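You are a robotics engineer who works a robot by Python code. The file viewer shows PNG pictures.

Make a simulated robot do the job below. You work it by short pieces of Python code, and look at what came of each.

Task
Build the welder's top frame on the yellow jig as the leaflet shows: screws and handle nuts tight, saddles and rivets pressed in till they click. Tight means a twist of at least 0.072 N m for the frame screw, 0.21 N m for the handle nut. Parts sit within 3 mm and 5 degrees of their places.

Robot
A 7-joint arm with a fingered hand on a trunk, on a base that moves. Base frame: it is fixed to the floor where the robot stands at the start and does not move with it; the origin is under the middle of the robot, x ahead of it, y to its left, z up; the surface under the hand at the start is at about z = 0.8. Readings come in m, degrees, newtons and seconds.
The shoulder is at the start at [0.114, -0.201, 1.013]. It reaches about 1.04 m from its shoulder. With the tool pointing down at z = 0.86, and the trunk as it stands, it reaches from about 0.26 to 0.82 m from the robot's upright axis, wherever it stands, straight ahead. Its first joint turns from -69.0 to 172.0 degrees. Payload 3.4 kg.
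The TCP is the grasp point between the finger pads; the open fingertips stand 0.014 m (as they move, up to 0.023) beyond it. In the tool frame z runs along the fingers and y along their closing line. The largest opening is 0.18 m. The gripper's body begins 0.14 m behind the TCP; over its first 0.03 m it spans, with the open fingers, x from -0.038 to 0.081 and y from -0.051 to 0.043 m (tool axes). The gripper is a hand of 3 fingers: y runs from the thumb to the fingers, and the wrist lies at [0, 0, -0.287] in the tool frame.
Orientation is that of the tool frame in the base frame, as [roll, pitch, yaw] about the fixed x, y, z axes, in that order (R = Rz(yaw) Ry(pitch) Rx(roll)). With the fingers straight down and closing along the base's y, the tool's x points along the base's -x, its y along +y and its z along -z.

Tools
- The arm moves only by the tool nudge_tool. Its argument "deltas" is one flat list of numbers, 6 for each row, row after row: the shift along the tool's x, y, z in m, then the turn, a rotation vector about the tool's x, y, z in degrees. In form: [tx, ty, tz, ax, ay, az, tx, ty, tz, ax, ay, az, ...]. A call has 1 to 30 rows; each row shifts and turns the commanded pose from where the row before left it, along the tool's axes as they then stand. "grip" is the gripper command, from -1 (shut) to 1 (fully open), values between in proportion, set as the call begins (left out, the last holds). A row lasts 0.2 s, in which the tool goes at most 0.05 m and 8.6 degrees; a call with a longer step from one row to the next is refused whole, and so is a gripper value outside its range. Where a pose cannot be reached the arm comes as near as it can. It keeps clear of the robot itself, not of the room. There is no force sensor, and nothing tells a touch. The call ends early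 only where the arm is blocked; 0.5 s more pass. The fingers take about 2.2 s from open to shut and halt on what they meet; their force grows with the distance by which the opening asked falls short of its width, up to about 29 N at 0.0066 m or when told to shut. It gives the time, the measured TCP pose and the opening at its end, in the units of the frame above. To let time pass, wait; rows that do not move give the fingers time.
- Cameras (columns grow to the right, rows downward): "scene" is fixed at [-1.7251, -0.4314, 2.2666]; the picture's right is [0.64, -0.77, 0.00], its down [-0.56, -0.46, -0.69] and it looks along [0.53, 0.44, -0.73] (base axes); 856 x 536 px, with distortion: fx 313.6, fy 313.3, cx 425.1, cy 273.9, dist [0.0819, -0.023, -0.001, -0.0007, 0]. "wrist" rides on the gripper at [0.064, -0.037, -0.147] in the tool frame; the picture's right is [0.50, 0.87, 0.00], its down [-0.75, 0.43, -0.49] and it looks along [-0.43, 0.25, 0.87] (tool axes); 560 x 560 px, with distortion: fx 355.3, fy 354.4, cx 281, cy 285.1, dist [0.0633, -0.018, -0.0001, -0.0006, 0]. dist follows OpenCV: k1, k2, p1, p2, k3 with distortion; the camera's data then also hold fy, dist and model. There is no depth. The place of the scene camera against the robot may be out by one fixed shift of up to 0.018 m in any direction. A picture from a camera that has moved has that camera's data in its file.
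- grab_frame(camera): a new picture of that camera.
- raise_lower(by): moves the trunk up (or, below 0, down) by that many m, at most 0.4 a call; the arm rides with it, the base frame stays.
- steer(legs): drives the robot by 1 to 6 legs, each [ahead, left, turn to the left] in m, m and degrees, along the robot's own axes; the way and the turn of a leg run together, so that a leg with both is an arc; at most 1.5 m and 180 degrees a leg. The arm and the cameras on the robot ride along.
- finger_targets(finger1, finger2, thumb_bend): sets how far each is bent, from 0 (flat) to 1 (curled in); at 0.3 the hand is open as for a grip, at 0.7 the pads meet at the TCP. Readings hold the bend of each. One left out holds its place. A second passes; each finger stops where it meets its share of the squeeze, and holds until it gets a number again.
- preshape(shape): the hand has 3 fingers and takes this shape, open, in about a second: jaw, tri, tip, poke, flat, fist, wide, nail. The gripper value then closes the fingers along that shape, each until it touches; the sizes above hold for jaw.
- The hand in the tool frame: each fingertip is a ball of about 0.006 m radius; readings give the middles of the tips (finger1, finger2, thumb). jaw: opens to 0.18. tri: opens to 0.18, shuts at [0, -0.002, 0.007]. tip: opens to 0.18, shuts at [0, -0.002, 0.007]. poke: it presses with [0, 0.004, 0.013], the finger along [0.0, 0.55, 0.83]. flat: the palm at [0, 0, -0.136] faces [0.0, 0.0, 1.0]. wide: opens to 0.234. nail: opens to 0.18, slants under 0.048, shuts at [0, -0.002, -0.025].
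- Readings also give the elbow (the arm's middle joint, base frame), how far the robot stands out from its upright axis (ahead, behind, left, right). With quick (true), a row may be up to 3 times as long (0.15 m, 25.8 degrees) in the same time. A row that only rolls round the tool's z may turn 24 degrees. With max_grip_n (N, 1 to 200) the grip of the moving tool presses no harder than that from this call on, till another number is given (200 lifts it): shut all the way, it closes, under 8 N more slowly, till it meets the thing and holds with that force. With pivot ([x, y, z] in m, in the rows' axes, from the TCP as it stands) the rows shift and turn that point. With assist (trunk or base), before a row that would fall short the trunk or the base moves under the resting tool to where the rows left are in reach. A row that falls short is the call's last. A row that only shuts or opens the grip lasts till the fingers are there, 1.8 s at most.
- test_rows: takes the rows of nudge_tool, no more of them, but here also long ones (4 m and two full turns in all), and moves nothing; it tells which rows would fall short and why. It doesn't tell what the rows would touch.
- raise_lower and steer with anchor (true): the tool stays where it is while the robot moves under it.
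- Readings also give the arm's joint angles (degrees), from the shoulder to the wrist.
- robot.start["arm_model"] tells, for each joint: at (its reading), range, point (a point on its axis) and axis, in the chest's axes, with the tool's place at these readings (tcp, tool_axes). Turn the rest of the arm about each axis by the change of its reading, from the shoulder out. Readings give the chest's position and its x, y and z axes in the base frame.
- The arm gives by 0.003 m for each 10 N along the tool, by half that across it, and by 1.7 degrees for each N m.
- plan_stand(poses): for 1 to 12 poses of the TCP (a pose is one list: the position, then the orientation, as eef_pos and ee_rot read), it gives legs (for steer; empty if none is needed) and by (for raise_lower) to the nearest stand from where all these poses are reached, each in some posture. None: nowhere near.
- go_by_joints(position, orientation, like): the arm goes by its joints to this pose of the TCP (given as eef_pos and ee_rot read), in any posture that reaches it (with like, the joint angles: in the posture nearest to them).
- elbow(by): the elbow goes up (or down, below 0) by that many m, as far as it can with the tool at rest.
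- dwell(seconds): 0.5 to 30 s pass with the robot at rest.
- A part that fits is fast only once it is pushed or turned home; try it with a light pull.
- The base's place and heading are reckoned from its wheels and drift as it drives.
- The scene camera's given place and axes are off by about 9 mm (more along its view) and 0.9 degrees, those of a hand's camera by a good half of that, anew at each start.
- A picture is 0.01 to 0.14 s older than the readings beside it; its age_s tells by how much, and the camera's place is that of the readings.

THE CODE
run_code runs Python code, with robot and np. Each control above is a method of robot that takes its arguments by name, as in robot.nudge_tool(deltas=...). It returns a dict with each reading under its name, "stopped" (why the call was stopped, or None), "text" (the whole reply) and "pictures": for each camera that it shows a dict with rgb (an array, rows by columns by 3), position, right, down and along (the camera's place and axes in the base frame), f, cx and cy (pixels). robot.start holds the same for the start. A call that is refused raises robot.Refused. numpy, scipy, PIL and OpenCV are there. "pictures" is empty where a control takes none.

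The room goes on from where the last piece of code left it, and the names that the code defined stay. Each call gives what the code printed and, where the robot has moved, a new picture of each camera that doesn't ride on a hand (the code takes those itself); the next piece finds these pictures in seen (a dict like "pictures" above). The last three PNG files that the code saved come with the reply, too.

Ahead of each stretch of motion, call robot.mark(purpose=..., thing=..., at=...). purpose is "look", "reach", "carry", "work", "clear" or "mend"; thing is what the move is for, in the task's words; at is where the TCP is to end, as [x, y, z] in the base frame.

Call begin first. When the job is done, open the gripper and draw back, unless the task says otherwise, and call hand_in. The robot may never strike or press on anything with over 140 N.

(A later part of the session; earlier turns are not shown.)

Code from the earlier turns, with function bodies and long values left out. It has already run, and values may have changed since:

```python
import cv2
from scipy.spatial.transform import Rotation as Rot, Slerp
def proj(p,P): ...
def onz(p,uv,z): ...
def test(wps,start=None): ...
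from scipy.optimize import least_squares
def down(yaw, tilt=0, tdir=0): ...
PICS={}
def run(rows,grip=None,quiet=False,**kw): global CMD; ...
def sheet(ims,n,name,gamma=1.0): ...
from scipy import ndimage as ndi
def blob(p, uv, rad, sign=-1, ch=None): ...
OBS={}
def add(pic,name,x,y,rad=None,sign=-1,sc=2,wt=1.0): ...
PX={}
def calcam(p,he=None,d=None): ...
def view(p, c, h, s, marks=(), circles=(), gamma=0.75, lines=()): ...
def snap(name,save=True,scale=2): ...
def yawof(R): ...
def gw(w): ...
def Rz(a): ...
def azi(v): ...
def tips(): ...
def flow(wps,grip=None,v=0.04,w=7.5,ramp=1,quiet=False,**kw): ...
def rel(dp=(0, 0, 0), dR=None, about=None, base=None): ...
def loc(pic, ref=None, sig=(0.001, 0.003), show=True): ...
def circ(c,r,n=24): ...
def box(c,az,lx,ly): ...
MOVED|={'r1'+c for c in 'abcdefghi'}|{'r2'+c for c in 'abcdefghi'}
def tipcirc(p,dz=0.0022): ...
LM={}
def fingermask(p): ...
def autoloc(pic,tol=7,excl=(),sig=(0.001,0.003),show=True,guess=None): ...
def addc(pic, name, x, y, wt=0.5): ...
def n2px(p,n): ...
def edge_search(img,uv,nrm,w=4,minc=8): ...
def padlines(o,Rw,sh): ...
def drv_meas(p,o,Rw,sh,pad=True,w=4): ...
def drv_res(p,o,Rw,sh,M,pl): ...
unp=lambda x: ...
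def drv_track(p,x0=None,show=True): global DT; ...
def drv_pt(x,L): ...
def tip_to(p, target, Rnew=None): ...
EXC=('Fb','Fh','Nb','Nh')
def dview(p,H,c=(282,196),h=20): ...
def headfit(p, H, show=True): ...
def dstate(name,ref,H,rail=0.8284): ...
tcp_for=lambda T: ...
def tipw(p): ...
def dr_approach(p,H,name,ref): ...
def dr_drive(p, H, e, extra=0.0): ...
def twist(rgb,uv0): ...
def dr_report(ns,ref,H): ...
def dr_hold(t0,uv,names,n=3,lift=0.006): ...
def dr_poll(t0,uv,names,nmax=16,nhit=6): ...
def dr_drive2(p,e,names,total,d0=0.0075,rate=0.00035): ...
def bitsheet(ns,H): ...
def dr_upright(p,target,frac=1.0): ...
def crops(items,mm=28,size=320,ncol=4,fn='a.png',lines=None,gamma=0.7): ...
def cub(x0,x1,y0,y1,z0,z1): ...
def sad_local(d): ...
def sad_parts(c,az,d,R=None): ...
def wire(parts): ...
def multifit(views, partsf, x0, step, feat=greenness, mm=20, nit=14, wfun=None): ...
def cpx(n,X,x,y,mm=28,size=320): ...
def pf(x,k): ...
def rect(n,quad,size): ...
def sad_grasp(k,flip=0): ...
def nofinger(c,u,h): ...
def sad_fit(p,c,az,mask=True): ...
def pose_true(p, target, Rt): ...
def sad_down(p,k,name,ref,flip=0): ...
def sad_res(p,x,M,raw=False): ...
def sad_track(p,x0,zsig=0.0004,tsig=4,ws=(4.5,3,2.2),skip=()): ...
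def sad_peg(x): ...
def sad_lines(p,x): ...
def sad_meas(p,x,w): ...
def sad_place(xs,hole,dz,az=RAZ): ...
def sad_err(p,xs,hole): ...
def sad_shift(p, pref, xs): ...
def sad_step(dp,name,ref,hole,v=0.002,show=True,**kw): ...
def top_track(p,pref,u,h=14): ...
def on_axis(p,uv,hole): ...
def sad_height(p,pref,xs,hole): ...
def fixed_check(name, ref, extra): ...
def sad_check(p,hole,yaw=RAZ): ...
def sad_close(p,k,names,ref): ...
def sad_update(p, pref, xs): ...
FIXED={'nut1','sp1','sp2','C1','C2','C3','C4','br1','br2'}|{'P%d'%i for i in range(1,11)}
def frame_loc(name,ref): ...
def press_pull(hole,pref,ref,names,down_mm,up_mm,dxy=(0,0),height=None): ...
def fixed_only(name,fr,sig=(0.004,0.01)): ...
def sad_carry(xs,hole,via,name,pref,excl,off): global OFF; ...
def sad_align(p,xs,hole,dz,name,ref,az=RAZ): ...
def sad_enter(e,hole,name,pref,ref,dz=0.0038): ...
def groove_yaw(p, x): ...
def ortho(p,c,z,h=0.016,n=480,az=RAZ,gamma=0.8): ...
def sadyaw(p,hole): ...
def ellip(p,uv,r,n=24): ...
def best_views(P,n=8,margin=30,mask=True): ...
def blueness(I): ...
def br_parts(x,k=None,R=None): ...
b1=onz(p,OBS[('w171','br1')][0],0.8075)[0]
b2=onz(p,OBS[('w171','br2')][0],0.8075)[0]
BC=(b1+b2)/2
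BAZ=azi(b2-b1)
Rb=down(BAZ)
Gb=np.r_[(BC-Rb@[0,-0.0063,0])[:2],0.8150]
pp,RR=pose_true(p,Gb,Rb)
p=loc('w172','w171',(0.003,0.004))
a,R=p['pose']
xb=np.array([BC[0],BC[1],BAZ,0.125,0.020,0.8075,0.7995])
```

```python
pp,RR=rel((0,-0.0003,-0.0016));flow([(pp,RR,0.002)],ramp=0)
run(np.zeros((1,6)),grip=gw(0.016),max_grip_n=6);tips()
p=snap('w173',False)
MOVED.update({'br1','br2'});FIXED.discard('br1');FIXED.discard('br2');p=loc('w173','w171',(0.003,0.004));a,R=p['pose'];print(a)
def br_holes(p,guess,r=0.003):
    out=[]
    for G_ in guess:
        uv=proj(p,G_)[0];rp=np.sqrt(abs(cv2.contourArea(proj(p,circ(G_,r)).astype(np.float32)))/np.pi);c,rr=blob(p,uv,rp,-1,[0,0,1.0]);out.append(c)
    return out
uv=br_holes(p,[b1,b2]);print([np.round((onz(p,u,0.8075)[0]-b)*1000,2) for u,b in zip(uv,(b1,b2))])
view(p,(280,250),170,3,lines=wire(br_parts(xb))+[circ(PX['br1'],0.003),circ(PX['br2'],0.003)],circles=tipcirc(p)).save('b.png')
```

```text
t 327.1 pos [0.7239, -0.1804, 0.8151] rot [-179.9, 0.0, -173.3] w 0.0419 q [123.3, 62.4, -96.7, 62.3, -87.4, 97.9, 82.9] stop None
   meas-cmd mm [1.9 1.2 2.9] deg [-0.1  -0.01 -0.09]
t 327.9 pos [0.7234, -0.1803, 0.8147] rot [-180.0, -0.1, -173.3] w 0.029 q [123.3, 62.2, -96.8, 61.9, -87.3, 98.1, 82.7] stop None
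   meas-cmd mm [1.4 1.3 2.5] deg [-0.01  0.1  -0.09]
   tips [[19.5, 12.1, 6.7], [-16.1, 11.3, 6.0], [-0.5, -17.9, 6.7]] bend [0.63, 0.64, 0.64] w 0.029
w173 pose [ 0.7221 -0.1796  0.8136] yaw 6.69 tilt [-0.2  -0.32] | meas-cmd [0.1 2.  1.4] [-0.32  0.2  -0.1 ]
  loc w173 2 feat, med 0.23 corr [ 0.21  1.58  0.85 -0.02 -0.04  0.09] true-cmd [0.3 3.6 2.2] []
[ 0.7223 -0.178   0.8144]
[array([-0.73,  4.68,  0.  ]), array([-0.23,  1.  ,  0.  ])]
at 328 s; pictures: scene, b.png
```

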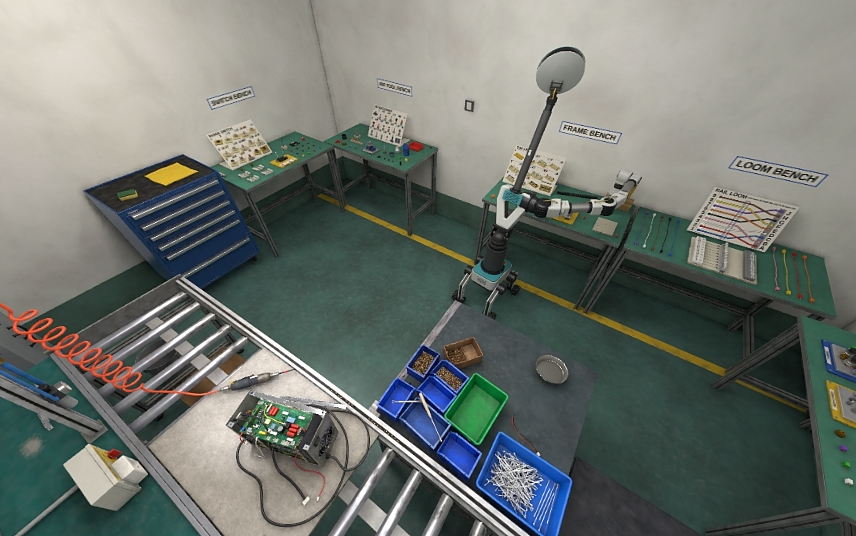

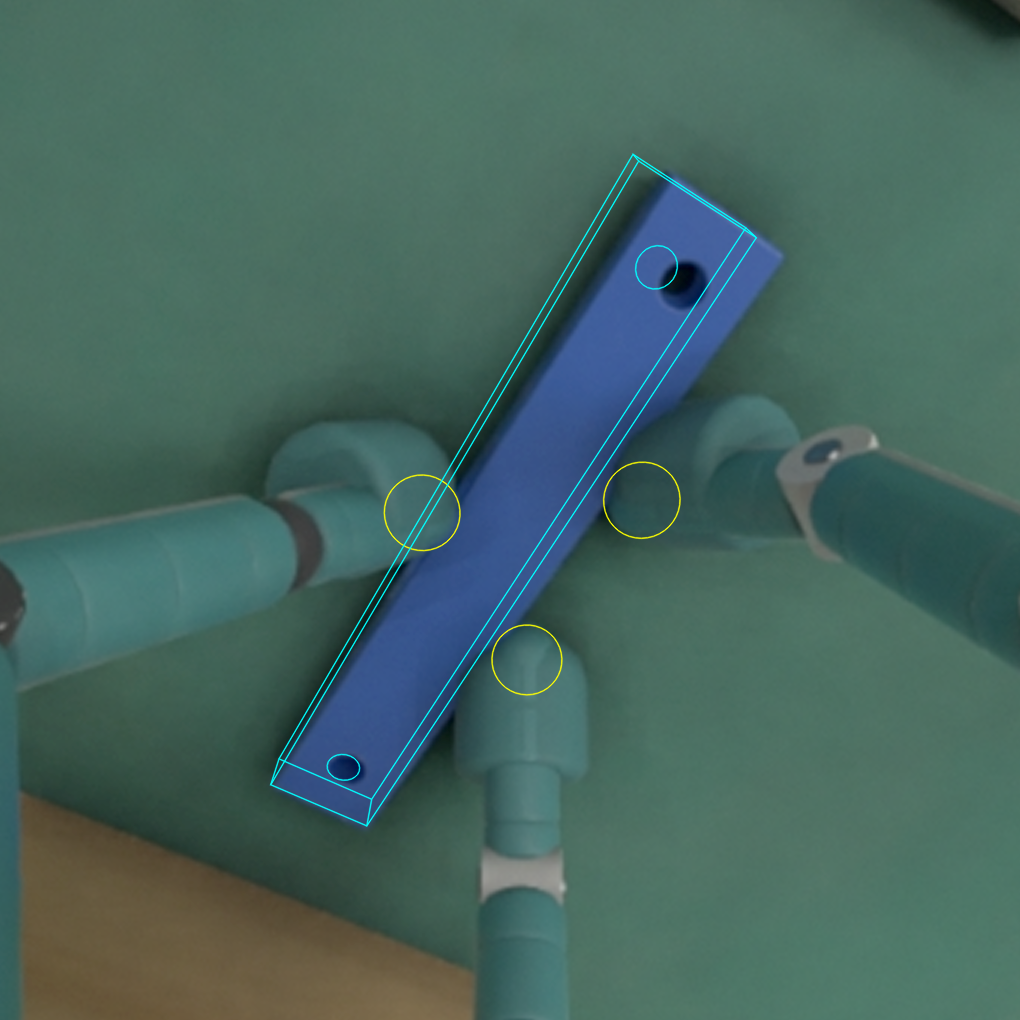

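```python
robot.mark(purpose='carry',thing='brace',at=[0.483,0.148,0.843])
LM.pop('br1',None);LM.pop('br2',None)
pp,RR=rel((0,0,0.018));flow([(pp,RR,0.007)],ramp=0);tips()
q=snap('w174',False);q=loc('w174','w171',(0.003,0.004))
a,R=p['pose'];bt=[R.T@(onz(p,u,0.8075)[0]-a) for u in uv];print(np.round(np.array(bt)*1000,2))
a2,R2=q['pose'];uv2=br_holes(q,[a2+R2@t for t in bt]);print(np.round(np.array(uv2)-uv,2))
sheet([view(p,(280,250),170,2),view(q,(280,250),170,2)],2,'b.png')
```

```text
t 329.1 pos [0.7224, -0.1816, 0.83] rot [-179.9, 0.1, -173.4] w 0.0277 q [124.7, 61.9, -96.2, 61.6, -87.7, 99.7, 82.7] stop None
   meas-cmd mm [ 0.4 -0.  -0.2] deg [-0.09 -0.11 -0.19]
   tips [[16.0, 9.5, 6.1], [-15.1, 8.4, 5.9], [0.1, -19.2, 6.6]] bend [0.64, 0.65, 0.64] w 0.0277
w174 pose [ 0.7226 -0.1803  0.8298] yaw 6.58 tilt [ 0.13 -0.35] | meas-cmd [ 0.7  1.2 -0.4] [-0.35 -0.13 -0.21]
  loc w174 4 feat, med 0.24 corr [ 0.63  2.03  0.11 -0.09 -0.04  0.15] true-cmd [ 1.3  3.3 -0.3] []
[[ 52.12  -2.26   7.09]
 [-52.12  -5.79   6.75]]
[[-2.37 -2.57]
 [-0.77  0.25]]
at 329 s; pictures: scene, b.png
```

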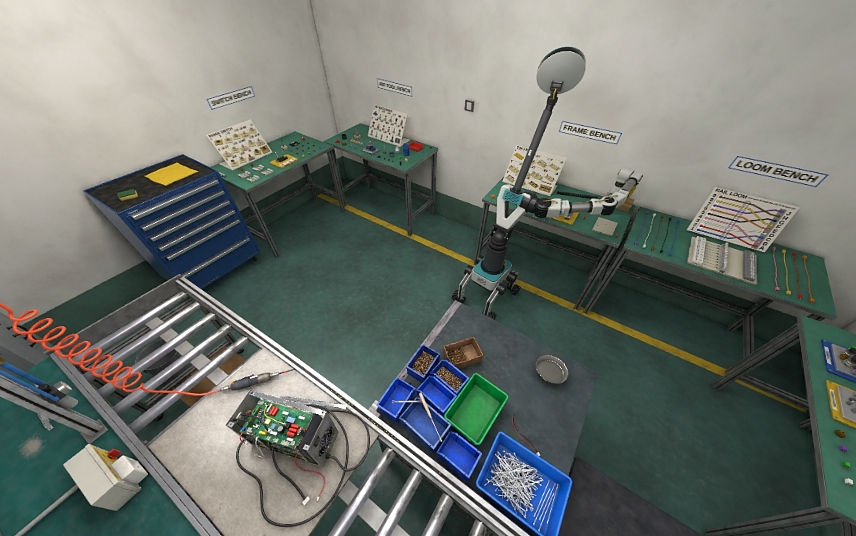

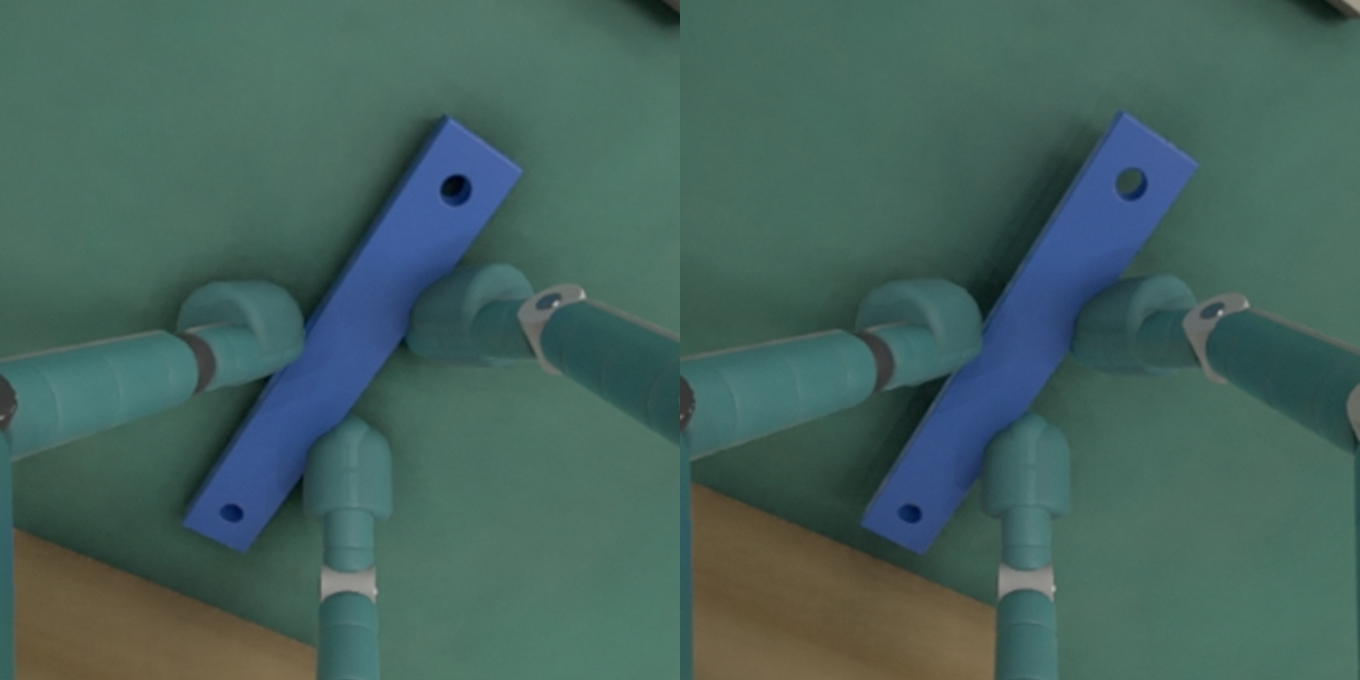

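```python
def bar_pts(d):
    L,W,hs,hr=d;P=[];N=[];nm=[]
    for s in (-1,1):
        for t in np.linspace(-0.46,0.46,40): P.append([t*L,s*W/2,0]);N.append([0,s,0]);nm.append('y%d'%s)
        for t in np.linspace(-0.35,0.35,8): P.append([s*L/2,t*W,0]);N.append([s,0,0]);nm.append('x%d'%s)
        for t in np.linspace(0,6.2832,16,endpoint=False): P.append([s*hs+hr*np.cos(t),hr*np.sin(t),0]);N.append([-np.cos(t),-np.sin(t),0]);nm.append('h%d'%s)
    return np.array(P),np.array(N),np.array(nm)
def bar_world(x,P): return x[:3]+P@(Rz(np.degrees(x[5]))@Rot.from_rotvec([x[3],x[4],0]).as_matrix()).T
def bar_track(p,x0,d0,sig,dsig=None,ws=(5,3,2),ch=(0,0,1.),mask=None,show=True,pts=bar_pts):
    # x: top face centre (world), tilt about its own x and y, heading (rad)
    g=p['rgb'].astype(float)@np.array(ch);x=np.array(x0,float);d=np.array(d0,float);x0=np.array(x0,float)
    m=fingermask(p) if mask is None else mask
    for w in ws:
        P,N,nm=pts(d);u=proj(p,bar_world(x,P));n=proj(p,bar_world(x,P+N*0.0003))-u
        T=np.cross(N,[0,0,1]);tt=proj(p,bar_world(x,P+T*0.0003))-u;n2=np.c_[tt[:,1],-tt[:,0]];n2*=np.sign((n2*n).sum(1))[:,None];n=n2/np.linalg.norm(n2,axis=1)[:,None]
        v=np.array([3<a<556 and 3<b<556 and not m[int(b),int(a)] for a,b in u]);idx=np.where(v)[0]
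        e,ok=edge_search(g,u[v],n[v],w,6);idx=idx[ok];e=e[ok]
        def res(z):
            P,_,_=pts(z[6:] if dsig is not None else d);return ((proj(p,bar_world(z[:6],P[idx]))-e)*n[idx]).sum(1)
        f=lambda z:np.r_[res(z)/0.2,(z[:6]-x0)/np.array(sig),((z[6:]-d0)/np.array(dsig) if dsig is not None else [])]
        s_=least_squares(f,np.r_[x,d] if dsig is not None else x,x_scale=0.001,loss='soft_l1');x=s_.x[:6]
        if dsig is not None: d=s_.x[6:]
    r_=res(s_.x)
    if show: print('  bar',np.round(x[:3],4),'tilt',np.round(np.degrees(x[3:5]),2),'az %.2f'%np.degrees(x[5]),np.round(d*1000,2) if dsig is not None else '',{k:(int((nm[idx]==k).sum()),round(float(np.median(r_[nm[idx]==k])),2)) for k in sorted(set(nm[idx]))},'rms %.2f'%r_.std())
    return x,d
def bar_lines(x,d):
    L,W,hs,hr=d;return [bar_world(x,box([0,0,0],0,L/2,W/2))]+[bar_world(x,circ([s*hs,0,0],hr)) for s in (-1,1)]
for k in ('w171','w172'):
    x,BD=bar_track(PICS[k]['cal'],np.r_[BC,0,0,np.radians(BAZ)],[0.125,0.02,0.052,0.003],[0.01,0.01,1e-5,1e-5,1e-5,1],dsig=[0.01]*4)
view(PICS['w172']['cal'],(280,250),150,4,lines=bar_lines(x,BD)).save('a.png')
```

```text
  bar [ 0.7234 -0.1849  0.8075] tilt [-0.  0.] az 6.67 [126.19  19.92  52.02   3.32] {np.str_('h-1'): (16, -0.01), np.str_('h1'): (16, -0.06), np.str_('x-1'): (8, -0.04), np.str_('x1'): (8, 0.07), np.str_('y-1'): (33, 0.01), np.str_('y1'): (40, 0.01)} rms 0.22
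  bar [ 0.7234 -0.1849  0.8075] tilt [-0.  0.] az 6.63 [126.23  19.81  52.05   3.36] {np.str_('h-1'): (16, 0.11), np.str_('h1'): (16, -0.11), np.str_('x-1'): (8, -0.07), np.str_('x1'): (8, 0.12), np.str_('y-1'): (40, -0.03), np.str_('y1'): (32, 0.03)} rms 0.14
at 329 s; pictures: a.png
```

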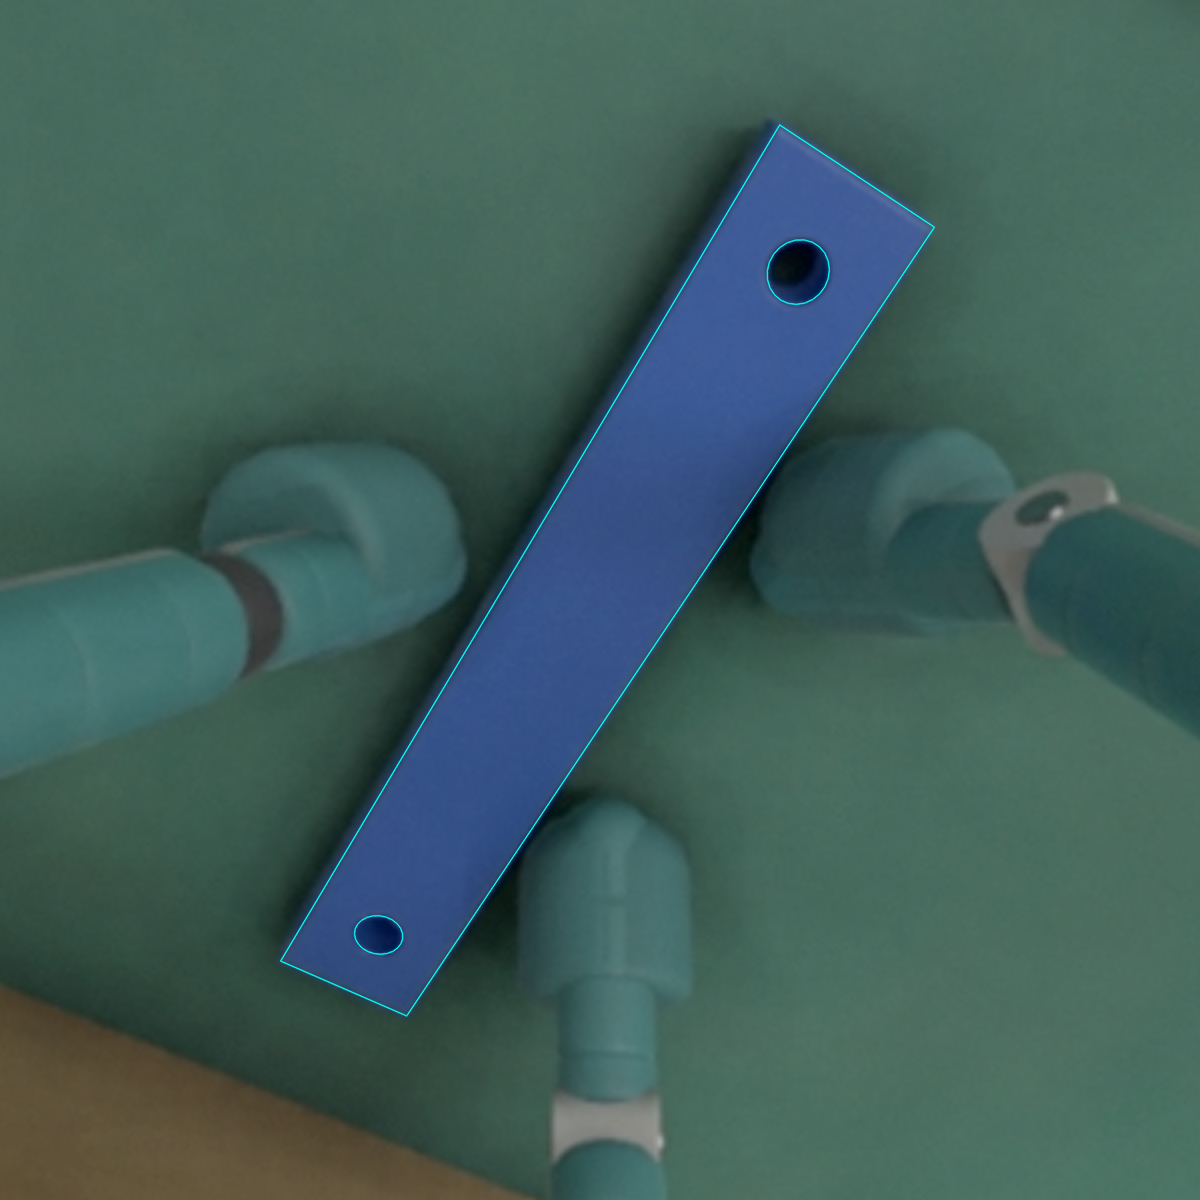

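```python
BD=np.array([0.1262,0.01985,0.05203,0.00335])
def bar_R(x): return Rz(np.degrees(x[5]))@Rot.from_rotvec([x[3],x[4],0]).as_matrix()
def bar_x(c,Rw):
    az=np.arctan2(Rw[1,0],Rw[0,0]);t=Rot.from_matrix(Rz(-np.degrees(az))@Rw).as_rotvec();return np.r_[c,t[0],t[1],az+t[2]]
def in_hand(p,x):
    a,R=p['pose'];return R.T@(x[:3]-a),R.T@bar_R(x)
def from_hand(p,h):
    a,R=p['pose'];return bar_x(a+R@h[0],R@h[1])
p=PICS['w173']['cal'];x,_=bar_track(p,np.r_[BC+[0,0.0028,0],0,0,np.radians(4.8)],BD,[0.01,0.01,0.003,0.05,0.05,1]);h0=in_hand(p,x);print(np.round(h0[0]*1000,2))
q=PICS['w174']['cal'];x,_=bar_track(q,from_hand(q,h0),BD,[0.01,0.01,0.003,0.1,0.05,1]);h1=in_hand(q,x);print(np.round(h1[0]*1000,2))
view(q,(280,250),150,4,lines=bar_lines(x,BD)).save('a.png')
```

```text
bar [ 0.7229 -0.1821  0.8077] tilt [-0.39  0.09] az 4.72  {np.str_('h-1'): (16, 0.06), np.str_('h1'): (16, -0.12), np.str_('x-1'): (8, -0.04), np.str_('x1'): (8, 0.07), np.str_('y-1'): (32, -0.0), np.str_('y1'): (23, 0.05)} rms 0.13
[-0.13 -4.1   6.71]
  bar [ 0.7236 -0.1834  0.8233] tilt [ 0.6  -1.41] az 5.10  {np.str_('h-1'): (16, 0.27), np.str_('h1'): (16, -0.14), np.str_('x-1'): (8, 0.05), np.str_('x1'): (8, 0.07), np.str_('y-1'): (23, 0.04), np.str_('y1'): (20, 0.04)} rms 0.28
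[ 0.32 -5.    6.64]
at 329 s; pictures: a.png
```

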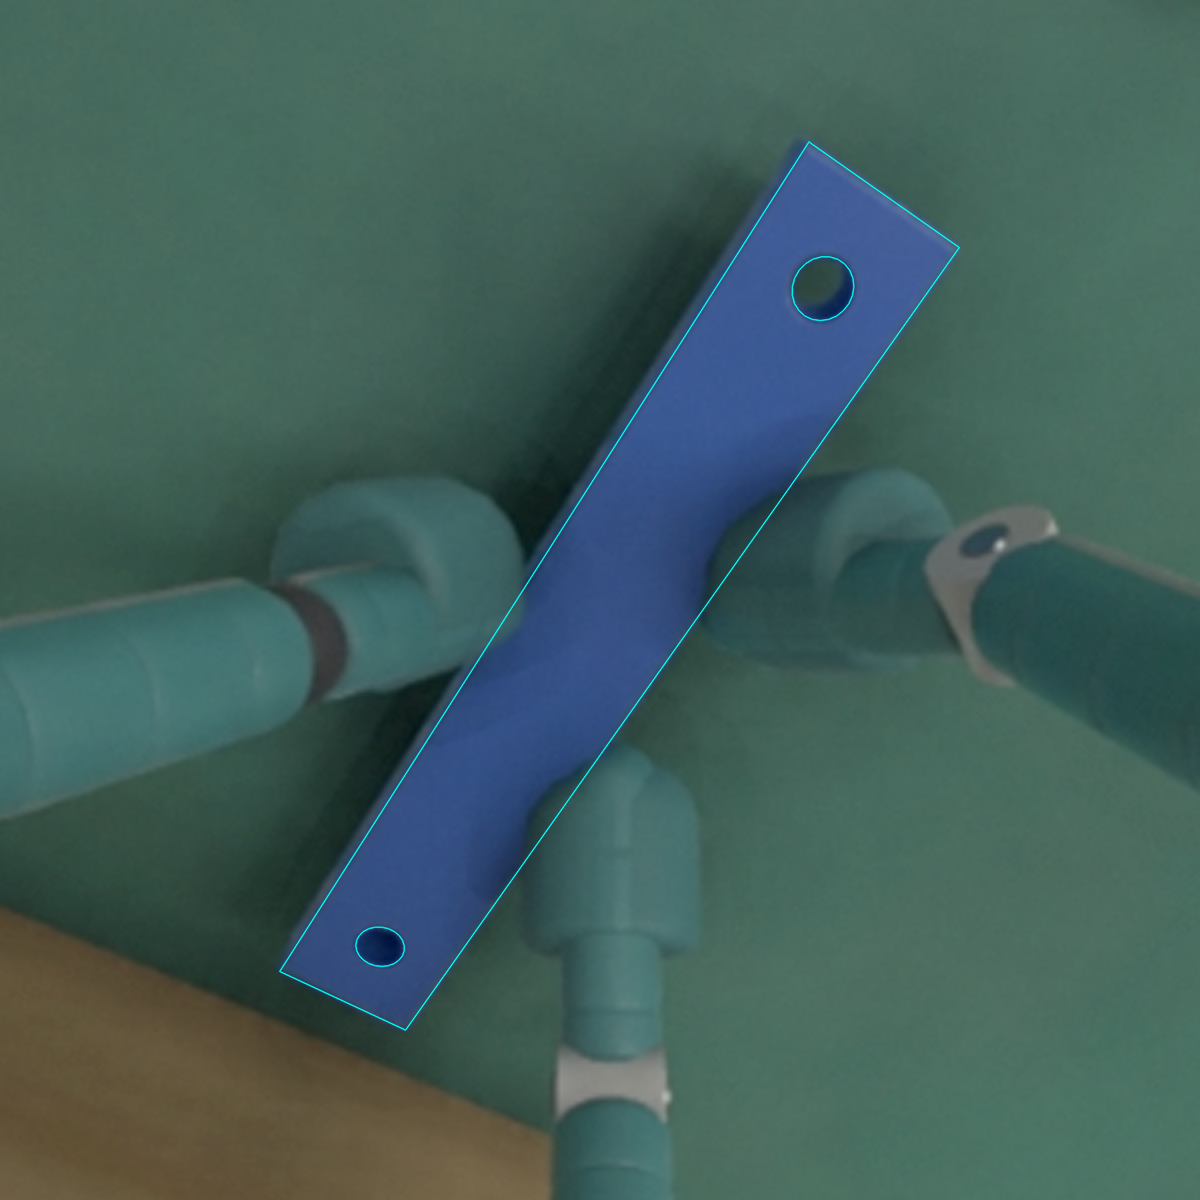

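```python
BT=np.r_[((PX['Fe']+PX['Ne'])/2)[:2],0.8364];BTAZ=azi(PX['Fe']-PX['Ne']);print(BT,BTAZ)
def bar_place(h,c,az):
    Rh=Rz(az)@h[1].T;return np.array(c)-Rh@h[0],Rh
T,Rh=bar_place(h1,BT+[0,0,0.005],BTAZ);print(T,yawof(Rh),np.degrees(Rh[:2,2]))
OFF=np.array([0.0,0.004,-0.0005])
wps=[(np.array([0.705,-0.155,0.87]),Rh,0.035),(np.array([0.61,0.01,0.905]),Rh,0.048),(np.array([0.505,0.13,0.895]),Rh,0.048),(T+[0,0,0.028],Rh,0.03),(T+[0,0,0.010],Rh,0.018),(T,Rh,0.007)]
r=test([(w[0]-OFF,w[1]) for w in wps])
if 'every row is in reach' in r['text']:
    flow(wps,v=0.048,w=8,ramp=1);tips()
    p=snap('w175',False);p=autoloc('w175',tol=10,excl=EXC+('Fe','Ne'),sig=(0.004,0.008))
    x,_=bar_track(p,from_hand(p,h1),BD,[0.01,0.01,0.001,0.05,0.03,1]);print(np.round((x[:3]-BT)*1000,2))
    view(p,(280,280),280,2,lines=bar_lines(x,BD)+[circ(PX[k],0.003) for k in ('Fe','Ne')]).save('b.png')
```

```text
[0.4836 0.1439 0.8364] 6.452133690651077
[0.4833 0.149  0.8479] 8.113129884353626 [-1.1479 -1.1968]
every row is in reach
fingertips at the last pose, as now bent (base frame): [[0.467, 0.154, 0.842], [0.498, 0.157, 0.841], [0.487, 0.127, 0.841]]
t 332.4 pos [0.484, 0.1466, 0.8476] rot [-178.9, -1.3, -172.1] w 0.0283 q [127.6, 56.5, -91.0, 124.1, -72.7, 98.1, 150.5] stop None
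   meas-cmd mm [ 0.7  1.6 -0.8] deg [-0.08 -0.02 -0.19]
   tips [[16.9, 9.1, 5.7], [-15.1, 8.4, 5.9], [0.1, -19.2, 6.6]] bend [0.64, 0.65, 0.64] w 0.0283
w175 pose [0.4845 0.148  0.848 ] yaw 7.93 tilt [-1.16 -1.4 ] | meas-cmd [ 1.2  3.  -0.5] [-0.2   0.01 -0.19]
  loc w175 4 feat, med 0.69 corr [ 0.32  1.05 -0.03 -0.46 -0.59  0.  ] true-cmd [ 1.5  4.1 -0.5] [('sLF', 1.0)]
    ['LHF', 'C1', 'sLN', 'sLF']
  bar [0.4851 0.1434 0.8426] tilt [1.93 0.19] az 7.69  {np.str_('h-1'): (15, -0.07), np.str_('h1'): (16, -0.24), np.str_('x-1'): (2, -1.46), np.str_('x1'): (8, 0.09), np.str_('y-1'): (27, 0.08), np.str_('y1'): (20, -0.27)} rms 0.45
[ 1.46 -0.48  6.16]
at 332 s; pictures: scene, b.png
```

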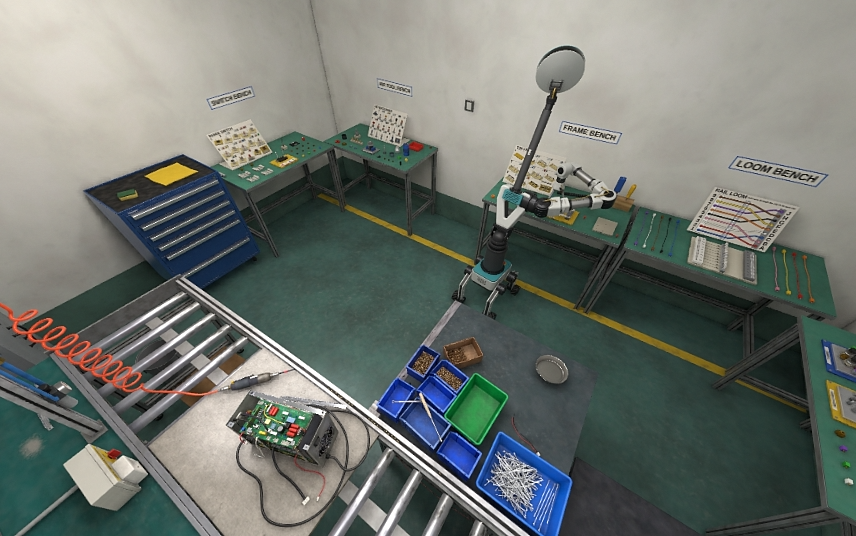

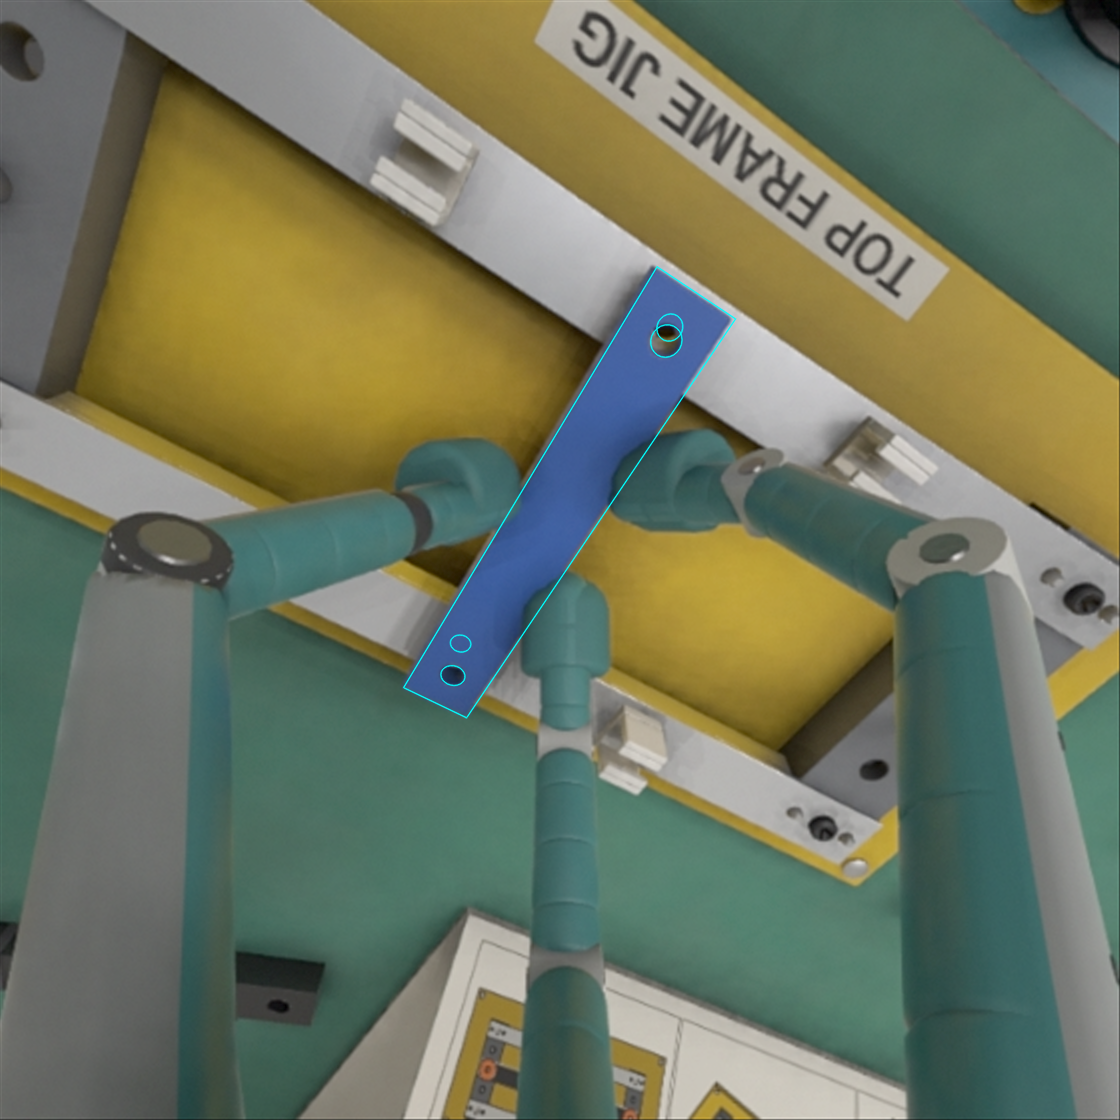

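```python
for n in ('RHN','RHF','LHF','LHN','LpNi','LpFi','sLN','sLF','C1','C2','hLN','hLF','hd1'): print(n,np.round(proj(p,PX[n])[0]*2),np.round(PX[n],4),np.round(OBS[('w175',n)][0]*2+0.5,1) if ('w175',n) in OBS else '')
ims=[view(p,tuple(proj(p,PX[n])[0]),24,8,marks=[PX[m] for m in ('RHN','LHF','LpNi','LpFi','sLN','sLF','C1','Ne')],lines=[circ(PX['RHN'],0.0045),circ(PX['LHF'],0.0045),circ(PX['Ne'],0.003)]) for n in ('RHN','LHF','sLN','sLF','C1','Ne')]
sheet(ims,3,'a.png')
```

```text
RHN [26. 51.] [0.473  0.0045 0.8266] 
RHF [-22. 293.] [0.5249 0.0107 0.8267] 
LHF [873. 771.] [0.4939 0.2822 0.8265] [874.4 770.1]
LHN [1005.  657.] [0.441  0.2786 0.8249] 
LpNi [1060.  586.] [0.4177 0.2633 0.8318] 
LpFi [797. 818.] [0.5208 0.2739 0.8316] 
sLN [1087.  600.] [0.4158 0.2747 0.8293] [1087.2  600.9]
sLF [824. 827.] [0.5193 0.2861 0.8294] [822.9 828. ]
C1 [854. 868.] [0.5378 0.3316 0.8096] [855.9 868.4]
C2 [1267.  532.] [0.3717 0.3124 0.8094] 
hLN [1081.  597.] [0.4161 0.2735 0.8285] 
hLF [820. 824.] [0.5198 0.2852 0.8284] 
hd1 [280. 998.] [0.7466 0.1977 0.8125]
at 332 s; pictures: a.png
```

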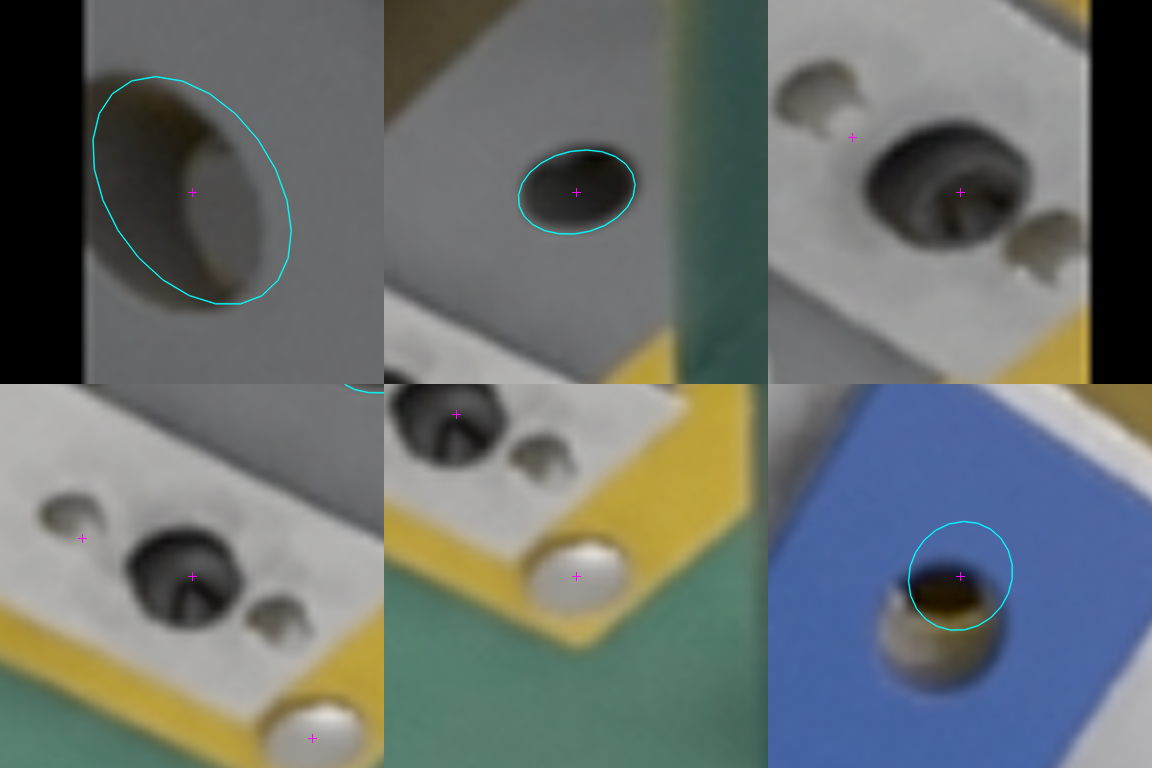

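```python
FO=np.r_[BT[:2],0];FR=Rz(BTAZ)
def fw(P): return FO+np.atleast_2d(np.array(P,float))@FR.T
def fl(P): return (np.atleast_2d(P)-FO)@FR
def edge_col(im,uv,nrm,w=3,minc=12):
    t=np.arange(-w-1,w+1.01,0.25);S=uv[:,None]+t[None,:,None]*nrm[:,None];v=np.stack([ndi.map_coordinates(im[...,k],[S[...,1],S[...,0]],order=3,mode='nearest') for k in range(3)],-1)
    g=np.linalg.norm(np.gradient(ndi.gaussian_filter1d(v,2,axis=1),axis=1),axis=2);k=g[:,3:-3].argmax(1)+3;i=np.arange(len(k))
    dd=(g[i,k-1]-g[i,k+1])/(2*(g[i,k-1]-2*g[i,k]+g[i,k+1])-1e-9);ok=(k>3)&(k<len(t)-4)&(g[i,k]*10>minc)
    return uv+(t[k]+0.25*np.clip(dd,-1,1))[:,None]*nrm,ok
FE={'No':[-0.0632,0.8284],'Ni':[-0.0412,0.8284],'Fi':[0.0412,0.8284],'Fo':[0.0632,0.8284]}
def rail_pts(k):
    v=np.linspace(-0.15,0.15,76);return np.c_[np.full(76,FE[k][0]),v,np.full(76,FE[k][1])]
def meas_edges(p,P,Tn,w,mask,minc=12):
    u=proj(p,P);t=proj(p,P+Tn*0.0005)-u;n=np.c_[t[:,1],-t[:,0]];n/=np.linalg.norm(n,axis=1)[:,None]+1e-12
    v=np.array([5<a<554 and 5<b<554 and not mask[int(b),int(a)] for a,b in u]);idx=np.where(v)[0]
    if not len(idx): return idx,np.zeros((0,2)),np.zeros((0,2))
    e,ok=edge_col(p['rgb'].astype(float),u[v],n[v],w,minc);return idx[ok],e[ok],n[v][ok]
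for nm in ('w165','w166','w154','w159','w170','w175'):
    c=PICS[nm]['cal'];m=fingermask(c);s=nm
    for k in FE:
        P=fw(rail_pts(k));idx,e,n=meas_edges(c,P,np.tile(FR[:,1],(76,1)),3,m)
        if len(idx)>8:
            X=fl(onz(c,e,0.8284));A=np.c_[np.ones(len(X)),X[:,1]];r_=least_squares(lambda z:(A@z-X[:,0])/0.00015,[FE[k][0],0],loss='cauchy').x
            s+=' | %s %d %.2f %.2f'%(k,len(idx),r_[0]*1000,np.degrees(r_[1]))
    print(s)
print({n:np.round(fl(PX[n])[0]*1000,1).tolist() for n in ('RHN','RHF','LHF','LHN','Nd','Nf','Fd','Ff','Rstud','Lstud','sRN','sRF','sLN','sLF')})
```

```text
w165 | No 54 -63.49 0.05 | Ni 56 -41.47 0.02 | Fi 70 41.17 -0.26 | Fo 56 63.45 -0.29
w166 | No 54 -63.49 -0.02 | Ni 53 -41.45 -0.04 | Fi 64 41.19 -0.28 | Fo 46 63.43 -0.29
w154 | No 33 -63.52 -0.24 | Ni 41 -41.51 -0.24 | Fi 40 41.17 -0.40 | Fo 36 63.33 -0.40
w159 | No 34 -63.55 -0.19 | Ni 53 -41.58 -0.18 | Fi 32 41.14 -0.32 | Fo 33 63.28 -0.32
w170 | No 57 -63.50 0.07 | Ni 75 -41.50 0.04 | Fi 35 40.95 -0.14 | Fo 41 63.12 -0.16
w175 | No 56 -63.42 -0.20 | Ni 43 -41.22 -0.28 | Fi 40 42.10 -0.54 | Fo 38 64.63 -0.59
{'RHN': [-26.2, -137.2, 826.6], 'RHF': [26.1, -136.9, 826.7], 'LHF': [25.7, 136.3, 826.5], 'LHN': [-27.2, 138.6, 824.9], 'Nd': [-52.4, 60.0, 828.1], 'Nf': [-52.2, -60.0, 828.6], 'Fd': [52.1, 59.9, 828.4], 'Ff': [52.4, -60.4, 828.3], 'Rstud': [-0.4, -137.0, 889.3], 'Lstud': [-0.0, 136.4, 889.7], 'sRN': [-52.0, -137.3, 830.4], 'sRF': [52.0, -137.3, 830.4], 'sLN': [-52.7, 137.6, 829.3], 'sLF': [51.4, 137.4, 829.4]}
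at 332 s; pictures: none, as the robot has not moved
```

```python
FR=Rz(BTAZ+0.13);FE={'No':[-0.06335,0.8284],'Ni':[-0.04125,0.8284],'Fi':[0.04115,0.8284],'Fo':[0.06325,0.8284]}
FC={'RHN':([-0.0261,-0.137,0.8265],0.0046),'RHF':([0.0261,-0.137,0.8265],0.0046),'LHF':([0.0261,0.137,0.8265],0.0046),'LHN':([-0.0261,0.137,0.8265],0.0046),'Ne':(fl(PX['Ne'])[0],0.003),'Fe':(fl(PX['Fe'])[0],0.003)}
FV={}
def frame_model(skip=()):
    M=[]
    for k in FE: M.append((k,fw(rail_pts(k)),np.tile(FR[:,1],(76,1))))
    for k,(c,r) in FC.items():
        if k in skip: continue
        t=np.linspace(0,6.2832,20,endpoint=False);M.append((k,fw(c)+r*np.c_[np.cos(t),np.sin(t),0*t],np.c_[-np.sin(t),np.cos(t),0*t]))
    for k,(v,z,u0,u1) in FV.items():
        if k in skip: continue
        M.append((k,fw(np.c_[np.linspace(u0,u1,16),np.full(16,v),np.full(16,z)]),np.tile(FR[:,0],(16,1))))
    return M
def frame_fit(name,skip=(),mask=None,sig=(0.004,0.01),ws=(4,2,1.5),show=True,pts=()):
    P0=PICS[name];c=P0.get('cal') or calcam(P0);m=fingermask(P0) if mask is None else mask
    a0,R0=P0['pose'];d=np.r_[c['pose'][0]-a0,Rot.from_matrix(c['pose'][1]@R0.T).as_rotvec()]
    for w in ws:
        E=[]
        for k,P,Tn in frame_model(skip):
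            idx,e,n=meas_edges(c,P,Tn,w,m)
            if len(idx)>3: E.append((k,P[idx],e,n))
        res=lambda c:[((proj(c,P)-e)*n).sum(1) for k,P,e,n in E]
        def f(d):
            c=calcam(P0,None,d);return np.r_[np.concatenate(res(c))/0.3,d[:3]/sig[0],d[3:]/sig[1],np.concatenate([np.zeros(0)]+[(proj(c,X)[0]-uv)*wt/0.2 for X,uv,wt in pts])]
        d=least_squares(f,d,x_scale=0.001,loss='cauchy',f_scale=1.5).x;c=calcam(P0,None,d)
    P0['cal']=c
    if show: print('  frame',name,np.round(d*np.r_[[1000]*3,[57.3]*3],2),'true-cmd',np.round((c['pose'][0]-P0['cmd'][0])*1000,1),' '.join('%s:%d/%.2f'%(k[0],len(r),np.median(abs(r))) for k,r in zip(E,res(c))))
    return c
def polymask(p,Ps,grow=3):
    m=np.zeros((560,560),np.uint8)
    for P in Ps: cv2.fillConvexPoly(m,cv2.convexHull(np.round(proj(p,P)).astype(np.int32)),1)
    return cv2.dilate(m,np.ones((2*grow+1,2*grow+1),np.uint8))
SADP=[fw([u,v,0.8284])[0]+cub(-0.0085,0.0085,-0.0085,0.0085,0,0.018) for u in (-0.0523,0.0523) for v in (-0.06,0.06)]
def bar_box(x,d=None,th=0.008):
    d=BD if d is None else d;return bar_world(x,cub(-d[0]/2,d[0]/2,-d[1]/2,d[1]/2,-th,0))
for nm in ('w165','w154','w159','w170'):
    keep=PICS[nm]['cal'];c=frame_fit(nm,mask=fingermask(keep)|polymask(keep,SADP))
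    # the blocks' inner top edges and the rails' ends
    s=''
    for k,(v,z,u0,u1) in {'Rb':(-0.121,0.8265,-0.036,0.036),'Lb':(0.121,0.8265,-0.036,0.036),'Ro':(-0.153,0.8265,-0.036,0.036),'Lo':(0.153,0.8265,-0.036,0.036)}.items():
        P=fw(np.c_[np.linspace(u0,u1,16),np.full(16,v),np.full(16,z)]);idx,e,n=meas_edges(c,P,np.tile(FR[:,0],(16,1)),6,fingermask(c))
        if len(idx)>4: s+=' %s %d %.2f'%(k,len(idx),np.median(fl(onz(c,e,z))[:,1])*1000)
    print(s)
view(PICS['w165']['cal'],(280,280),280,2,lines=[P for k,P,T_ in frame_model()]).save('a.png')
```

```text
frame w165 [-0.03  2.95 -1.67  0.07  0.12 -0.03] true-cmd [-0.1  4.6 -1.4] No:42/0.14 Ni:57/0.14 Fi:66/0.13 Fo:39/0.08 RHN:17/0.34 RHF:9/1.12 Ne:20/0.14 Fe:20/0.27
 Rb 16 -119.70 Ro 8 -153.61
  frame w154 [-0.83  2.52 -0.77  0.06  0.22 -0.07] true-cmd [ 0.8  4.4 -1.1] No:29/0.08 Ni:41/0.13 Fi:37/0.18 Fo:30/0.06 LHN:19/0.13 Ne:20/0.46 Fe:14/0.35
 Lb 5 120.42 Lo 5 153.79
  frame w159 [-0.25  2.62 -0.21  0.11  0.29 -0.02] true-cmd [ 0.8  4.3 -0.3] No:26/0.14 Ni:51/0.09 Fi:31/0.15 Fo:30/0.10 LHN:18/0.14 Ne:20/0.45 Fe:13/0.26
 Lb 7 120.23 Lo 9 153.80
  frame w170 [ 0.1   2.75 -1.47  0.16  0.08 -0.03] true-cmd [ 0.2  5.  -1.1] No:40/0.09 Ni:69/0.09 Fi:33/0.15 Fo:34/0.07 RHN:18/0.23 RHF:9/0.93 Ne:20/0.15 Fe:14/0.47
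 Rb 16 -119.82 Ro 8 -153.63
at 332 s; pictures: a.png
```

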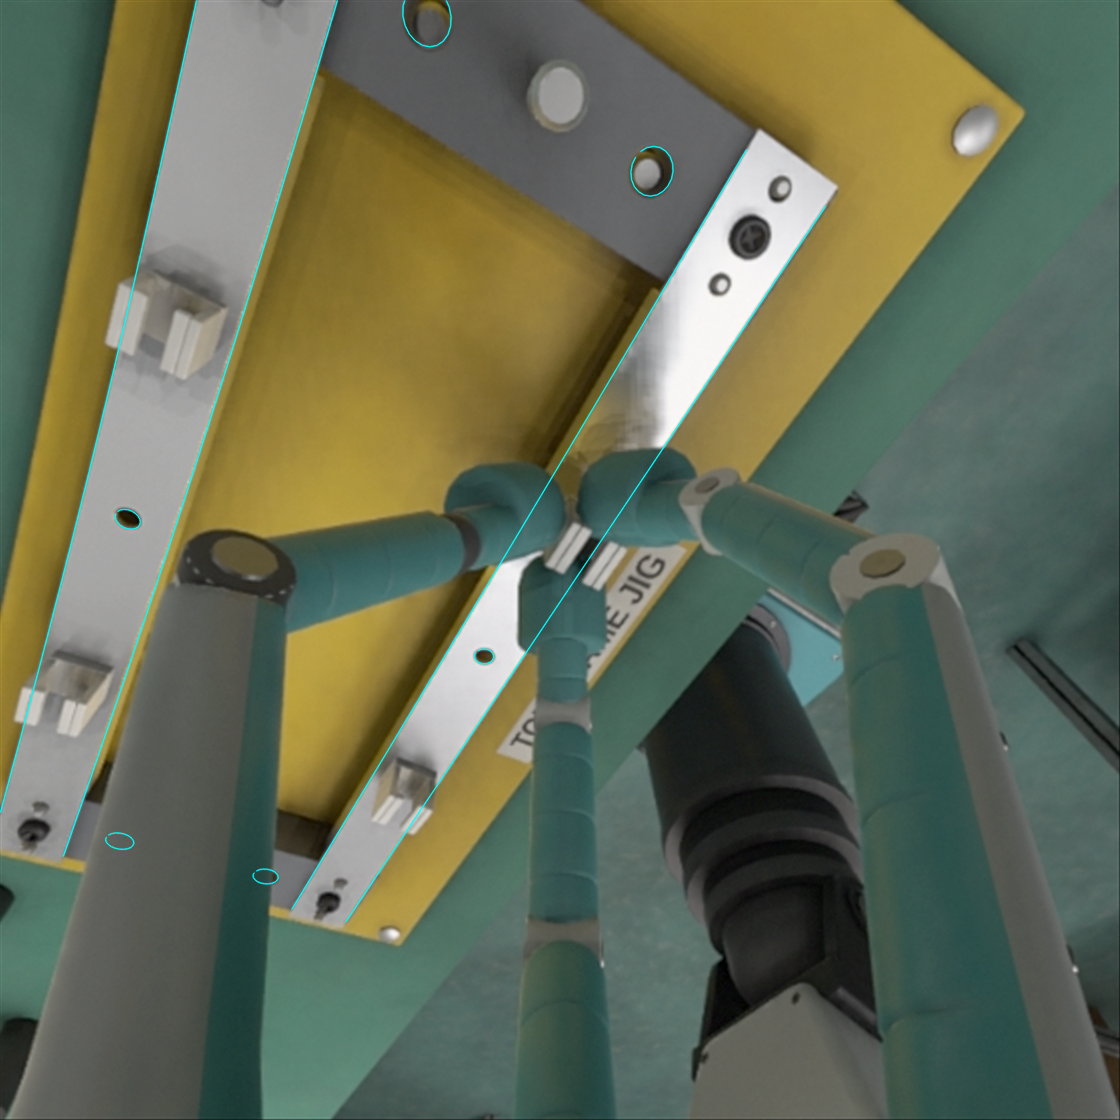

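```python
FV={'Rb':(-0.1199,0.8265,-0.036,0.036),'Lb':(0.1202,0.8265,-0.036,0.036),'Ro':(-0.1537,0.8265,-0.036,0.036),'Lo':(0.1538,0.8265,-0.036,0.036)}
FC['Ne']=([-0.0523,0,0.8284],0.0028);FC['Fe']=([0.0522,0,0.8284],0.0028)
for nm in ('w165','w166','w154','w159','w170'):
    keep=PICS[nm]['cal'];c=frame_fit(nm,skip=('Ne','Fe'),mask=fingermask(keep)|polymask(keep,SADP));s=''
    for k in ('Ne','Fe'):
        u=proj(c,PX[k])[0]
        if 8<u[0]<552 and 8<u[1]<552 and not fingermask(c)[int(u[1]),int(u[0])]:
            t=np.linspace(0,6.2832,24,endpoint=False);P=PX[k]+0.0028*np.c_[np.cos(t),np.sin(t),0*t];idx,e,n=meas_edges(c,P,np.c_[-np.sin(t),np.cos(t),0*t],2,fingermask(c));X=fl(onz(c,e,0.8284))[:,:2]
            z=least_squares(lambda z:(np.linalg.norm(X-z[:2],axis=1)-z[2])/1e-4,np.r_[X.mean(0),0.003],loss='cauchy',x_scale=0.001).x;s+=' %s %s'%(k,np.round(z*1000,2))
    print('     ',s)
p=PICS['w175']['cal'];x,_=bar_track(p,x,BD,[0.01,0.01,0.001,0.05,0.03,1],show=False)
p=frame_fit('w175',skip=('Ne','Fe'),mask=fingermask(p)|polymask(p,SADP+[bar_box(x)]))
x,_=bar_track(p,from_hand(p,h1),BD,[0.01,0.01,0.001,0.05,0.03,1]);print(np.round((x[:3]-BT)*1000,2),np.round(in_hand(p,x)[0]*1000,2))
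view(p,(280,250),140,4,lines=bar_lines(x,BD)+[P for k,P,T_ in frame_model()]).save('b.png')
```

```text
frame w165 [ 0.21  2.82 -1.49  0.01  0.41 -0.04] true-cmd [ 0.2  4.5 -1.2] No:42/0.12 Ni:56/0.10 Fi:65/0.14 Fo:40/0.10 RHN:16/0.27 RHF:7/0.84 Rb:16/0.19 Ro:8/0.30
       Ne [-52.36   0.12   3.11] Fe [52.23 -0.75  3.06]
  frame w166 [-1.62  3.51 -0.67  0.1   0.46 -0.07] true-cmd [ 0.5  5.  -1.1] No:42/0.11 Ni:54/0.07 Fi:67/0.13 Fo:35/0.11 RHN:17/0.29 RHF:7/0.75 LHF:7/0.71 Rb:16/0.26 Ro:8/0.14
       Ne [-52.37   0.11   3.11] Fe [52.25 -0.75  3.06]
  frame w154 [-0.87  2.49 -0.82  0.09  0.18 -0.07] true-cmd [ 0.8  4.3 -1.2] No:29/0.10 Ni:42/0.13 Fi:37/0.16 Fo:30/0.06 LHN:19/0.14 Lb:6/0.59 Lo:5/0.07
       Ne [-52.28   0.07   3.19] Fe [52.26 -0.32  3.18]
  frame w159 [-0.18  2.4  -0.08  0.16  0.39 -0.02] true-cmd [ 0.9  4.1 -0.2] No:26/0.12 Ni:51/0.08 Fi:30/0.14 Fo:30/0.09 LHN:18/0.13 Lb:7/0.13 Lo:8/0.17
       Ne [-52.26  -0.1    3.21] Fe [52.24 -0.57  3.17]
  frame w170 [ 0.2   2.68 -1.38  0.14  0.24 -0.04] true-cmd [ 0.3  4.9 -1. ] No:40/0.07 Ni:71/0.06 Fi:33/0.15 Fo:34/0.08 RHN:18/0.25 RHF:9/0.88 Rb:16/0.15 Ro:8/0.16
       Ne [-52.39   0.14   3.1 ] Fe [52.04 -0.65  3.21]
  frame w175 [ 0.66  1.55 -0.67 -0.05  0.56 -0.09] true-cmd [ 1.8  4.6 -1.1] No:47/0.10 Ni:36/0.13 Fi:41/0.22 Fo:34/0.12 RHN:11/0.23 LHF:13/0.31 Rb:16/0.40 Lb:7/0.38
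  bar [0.4853 0.1439 0.8419] tilt [2.5  1.27] az 7.58  {np.str_('h-1'): (15, -0.07), np.str_('h1'): (16, -0.24), np.str_('x-1'): (2, -1.46), np.str_('x1'): (8, 0.09), np.str_('y-1'): (27, 0.08), np.str_('y1'): (20, -0.27)} rms 0.45
[1.68 0.06 5.48] [ 0.49 -5.51  5.55]
at 332 s; pictures: b.png
```

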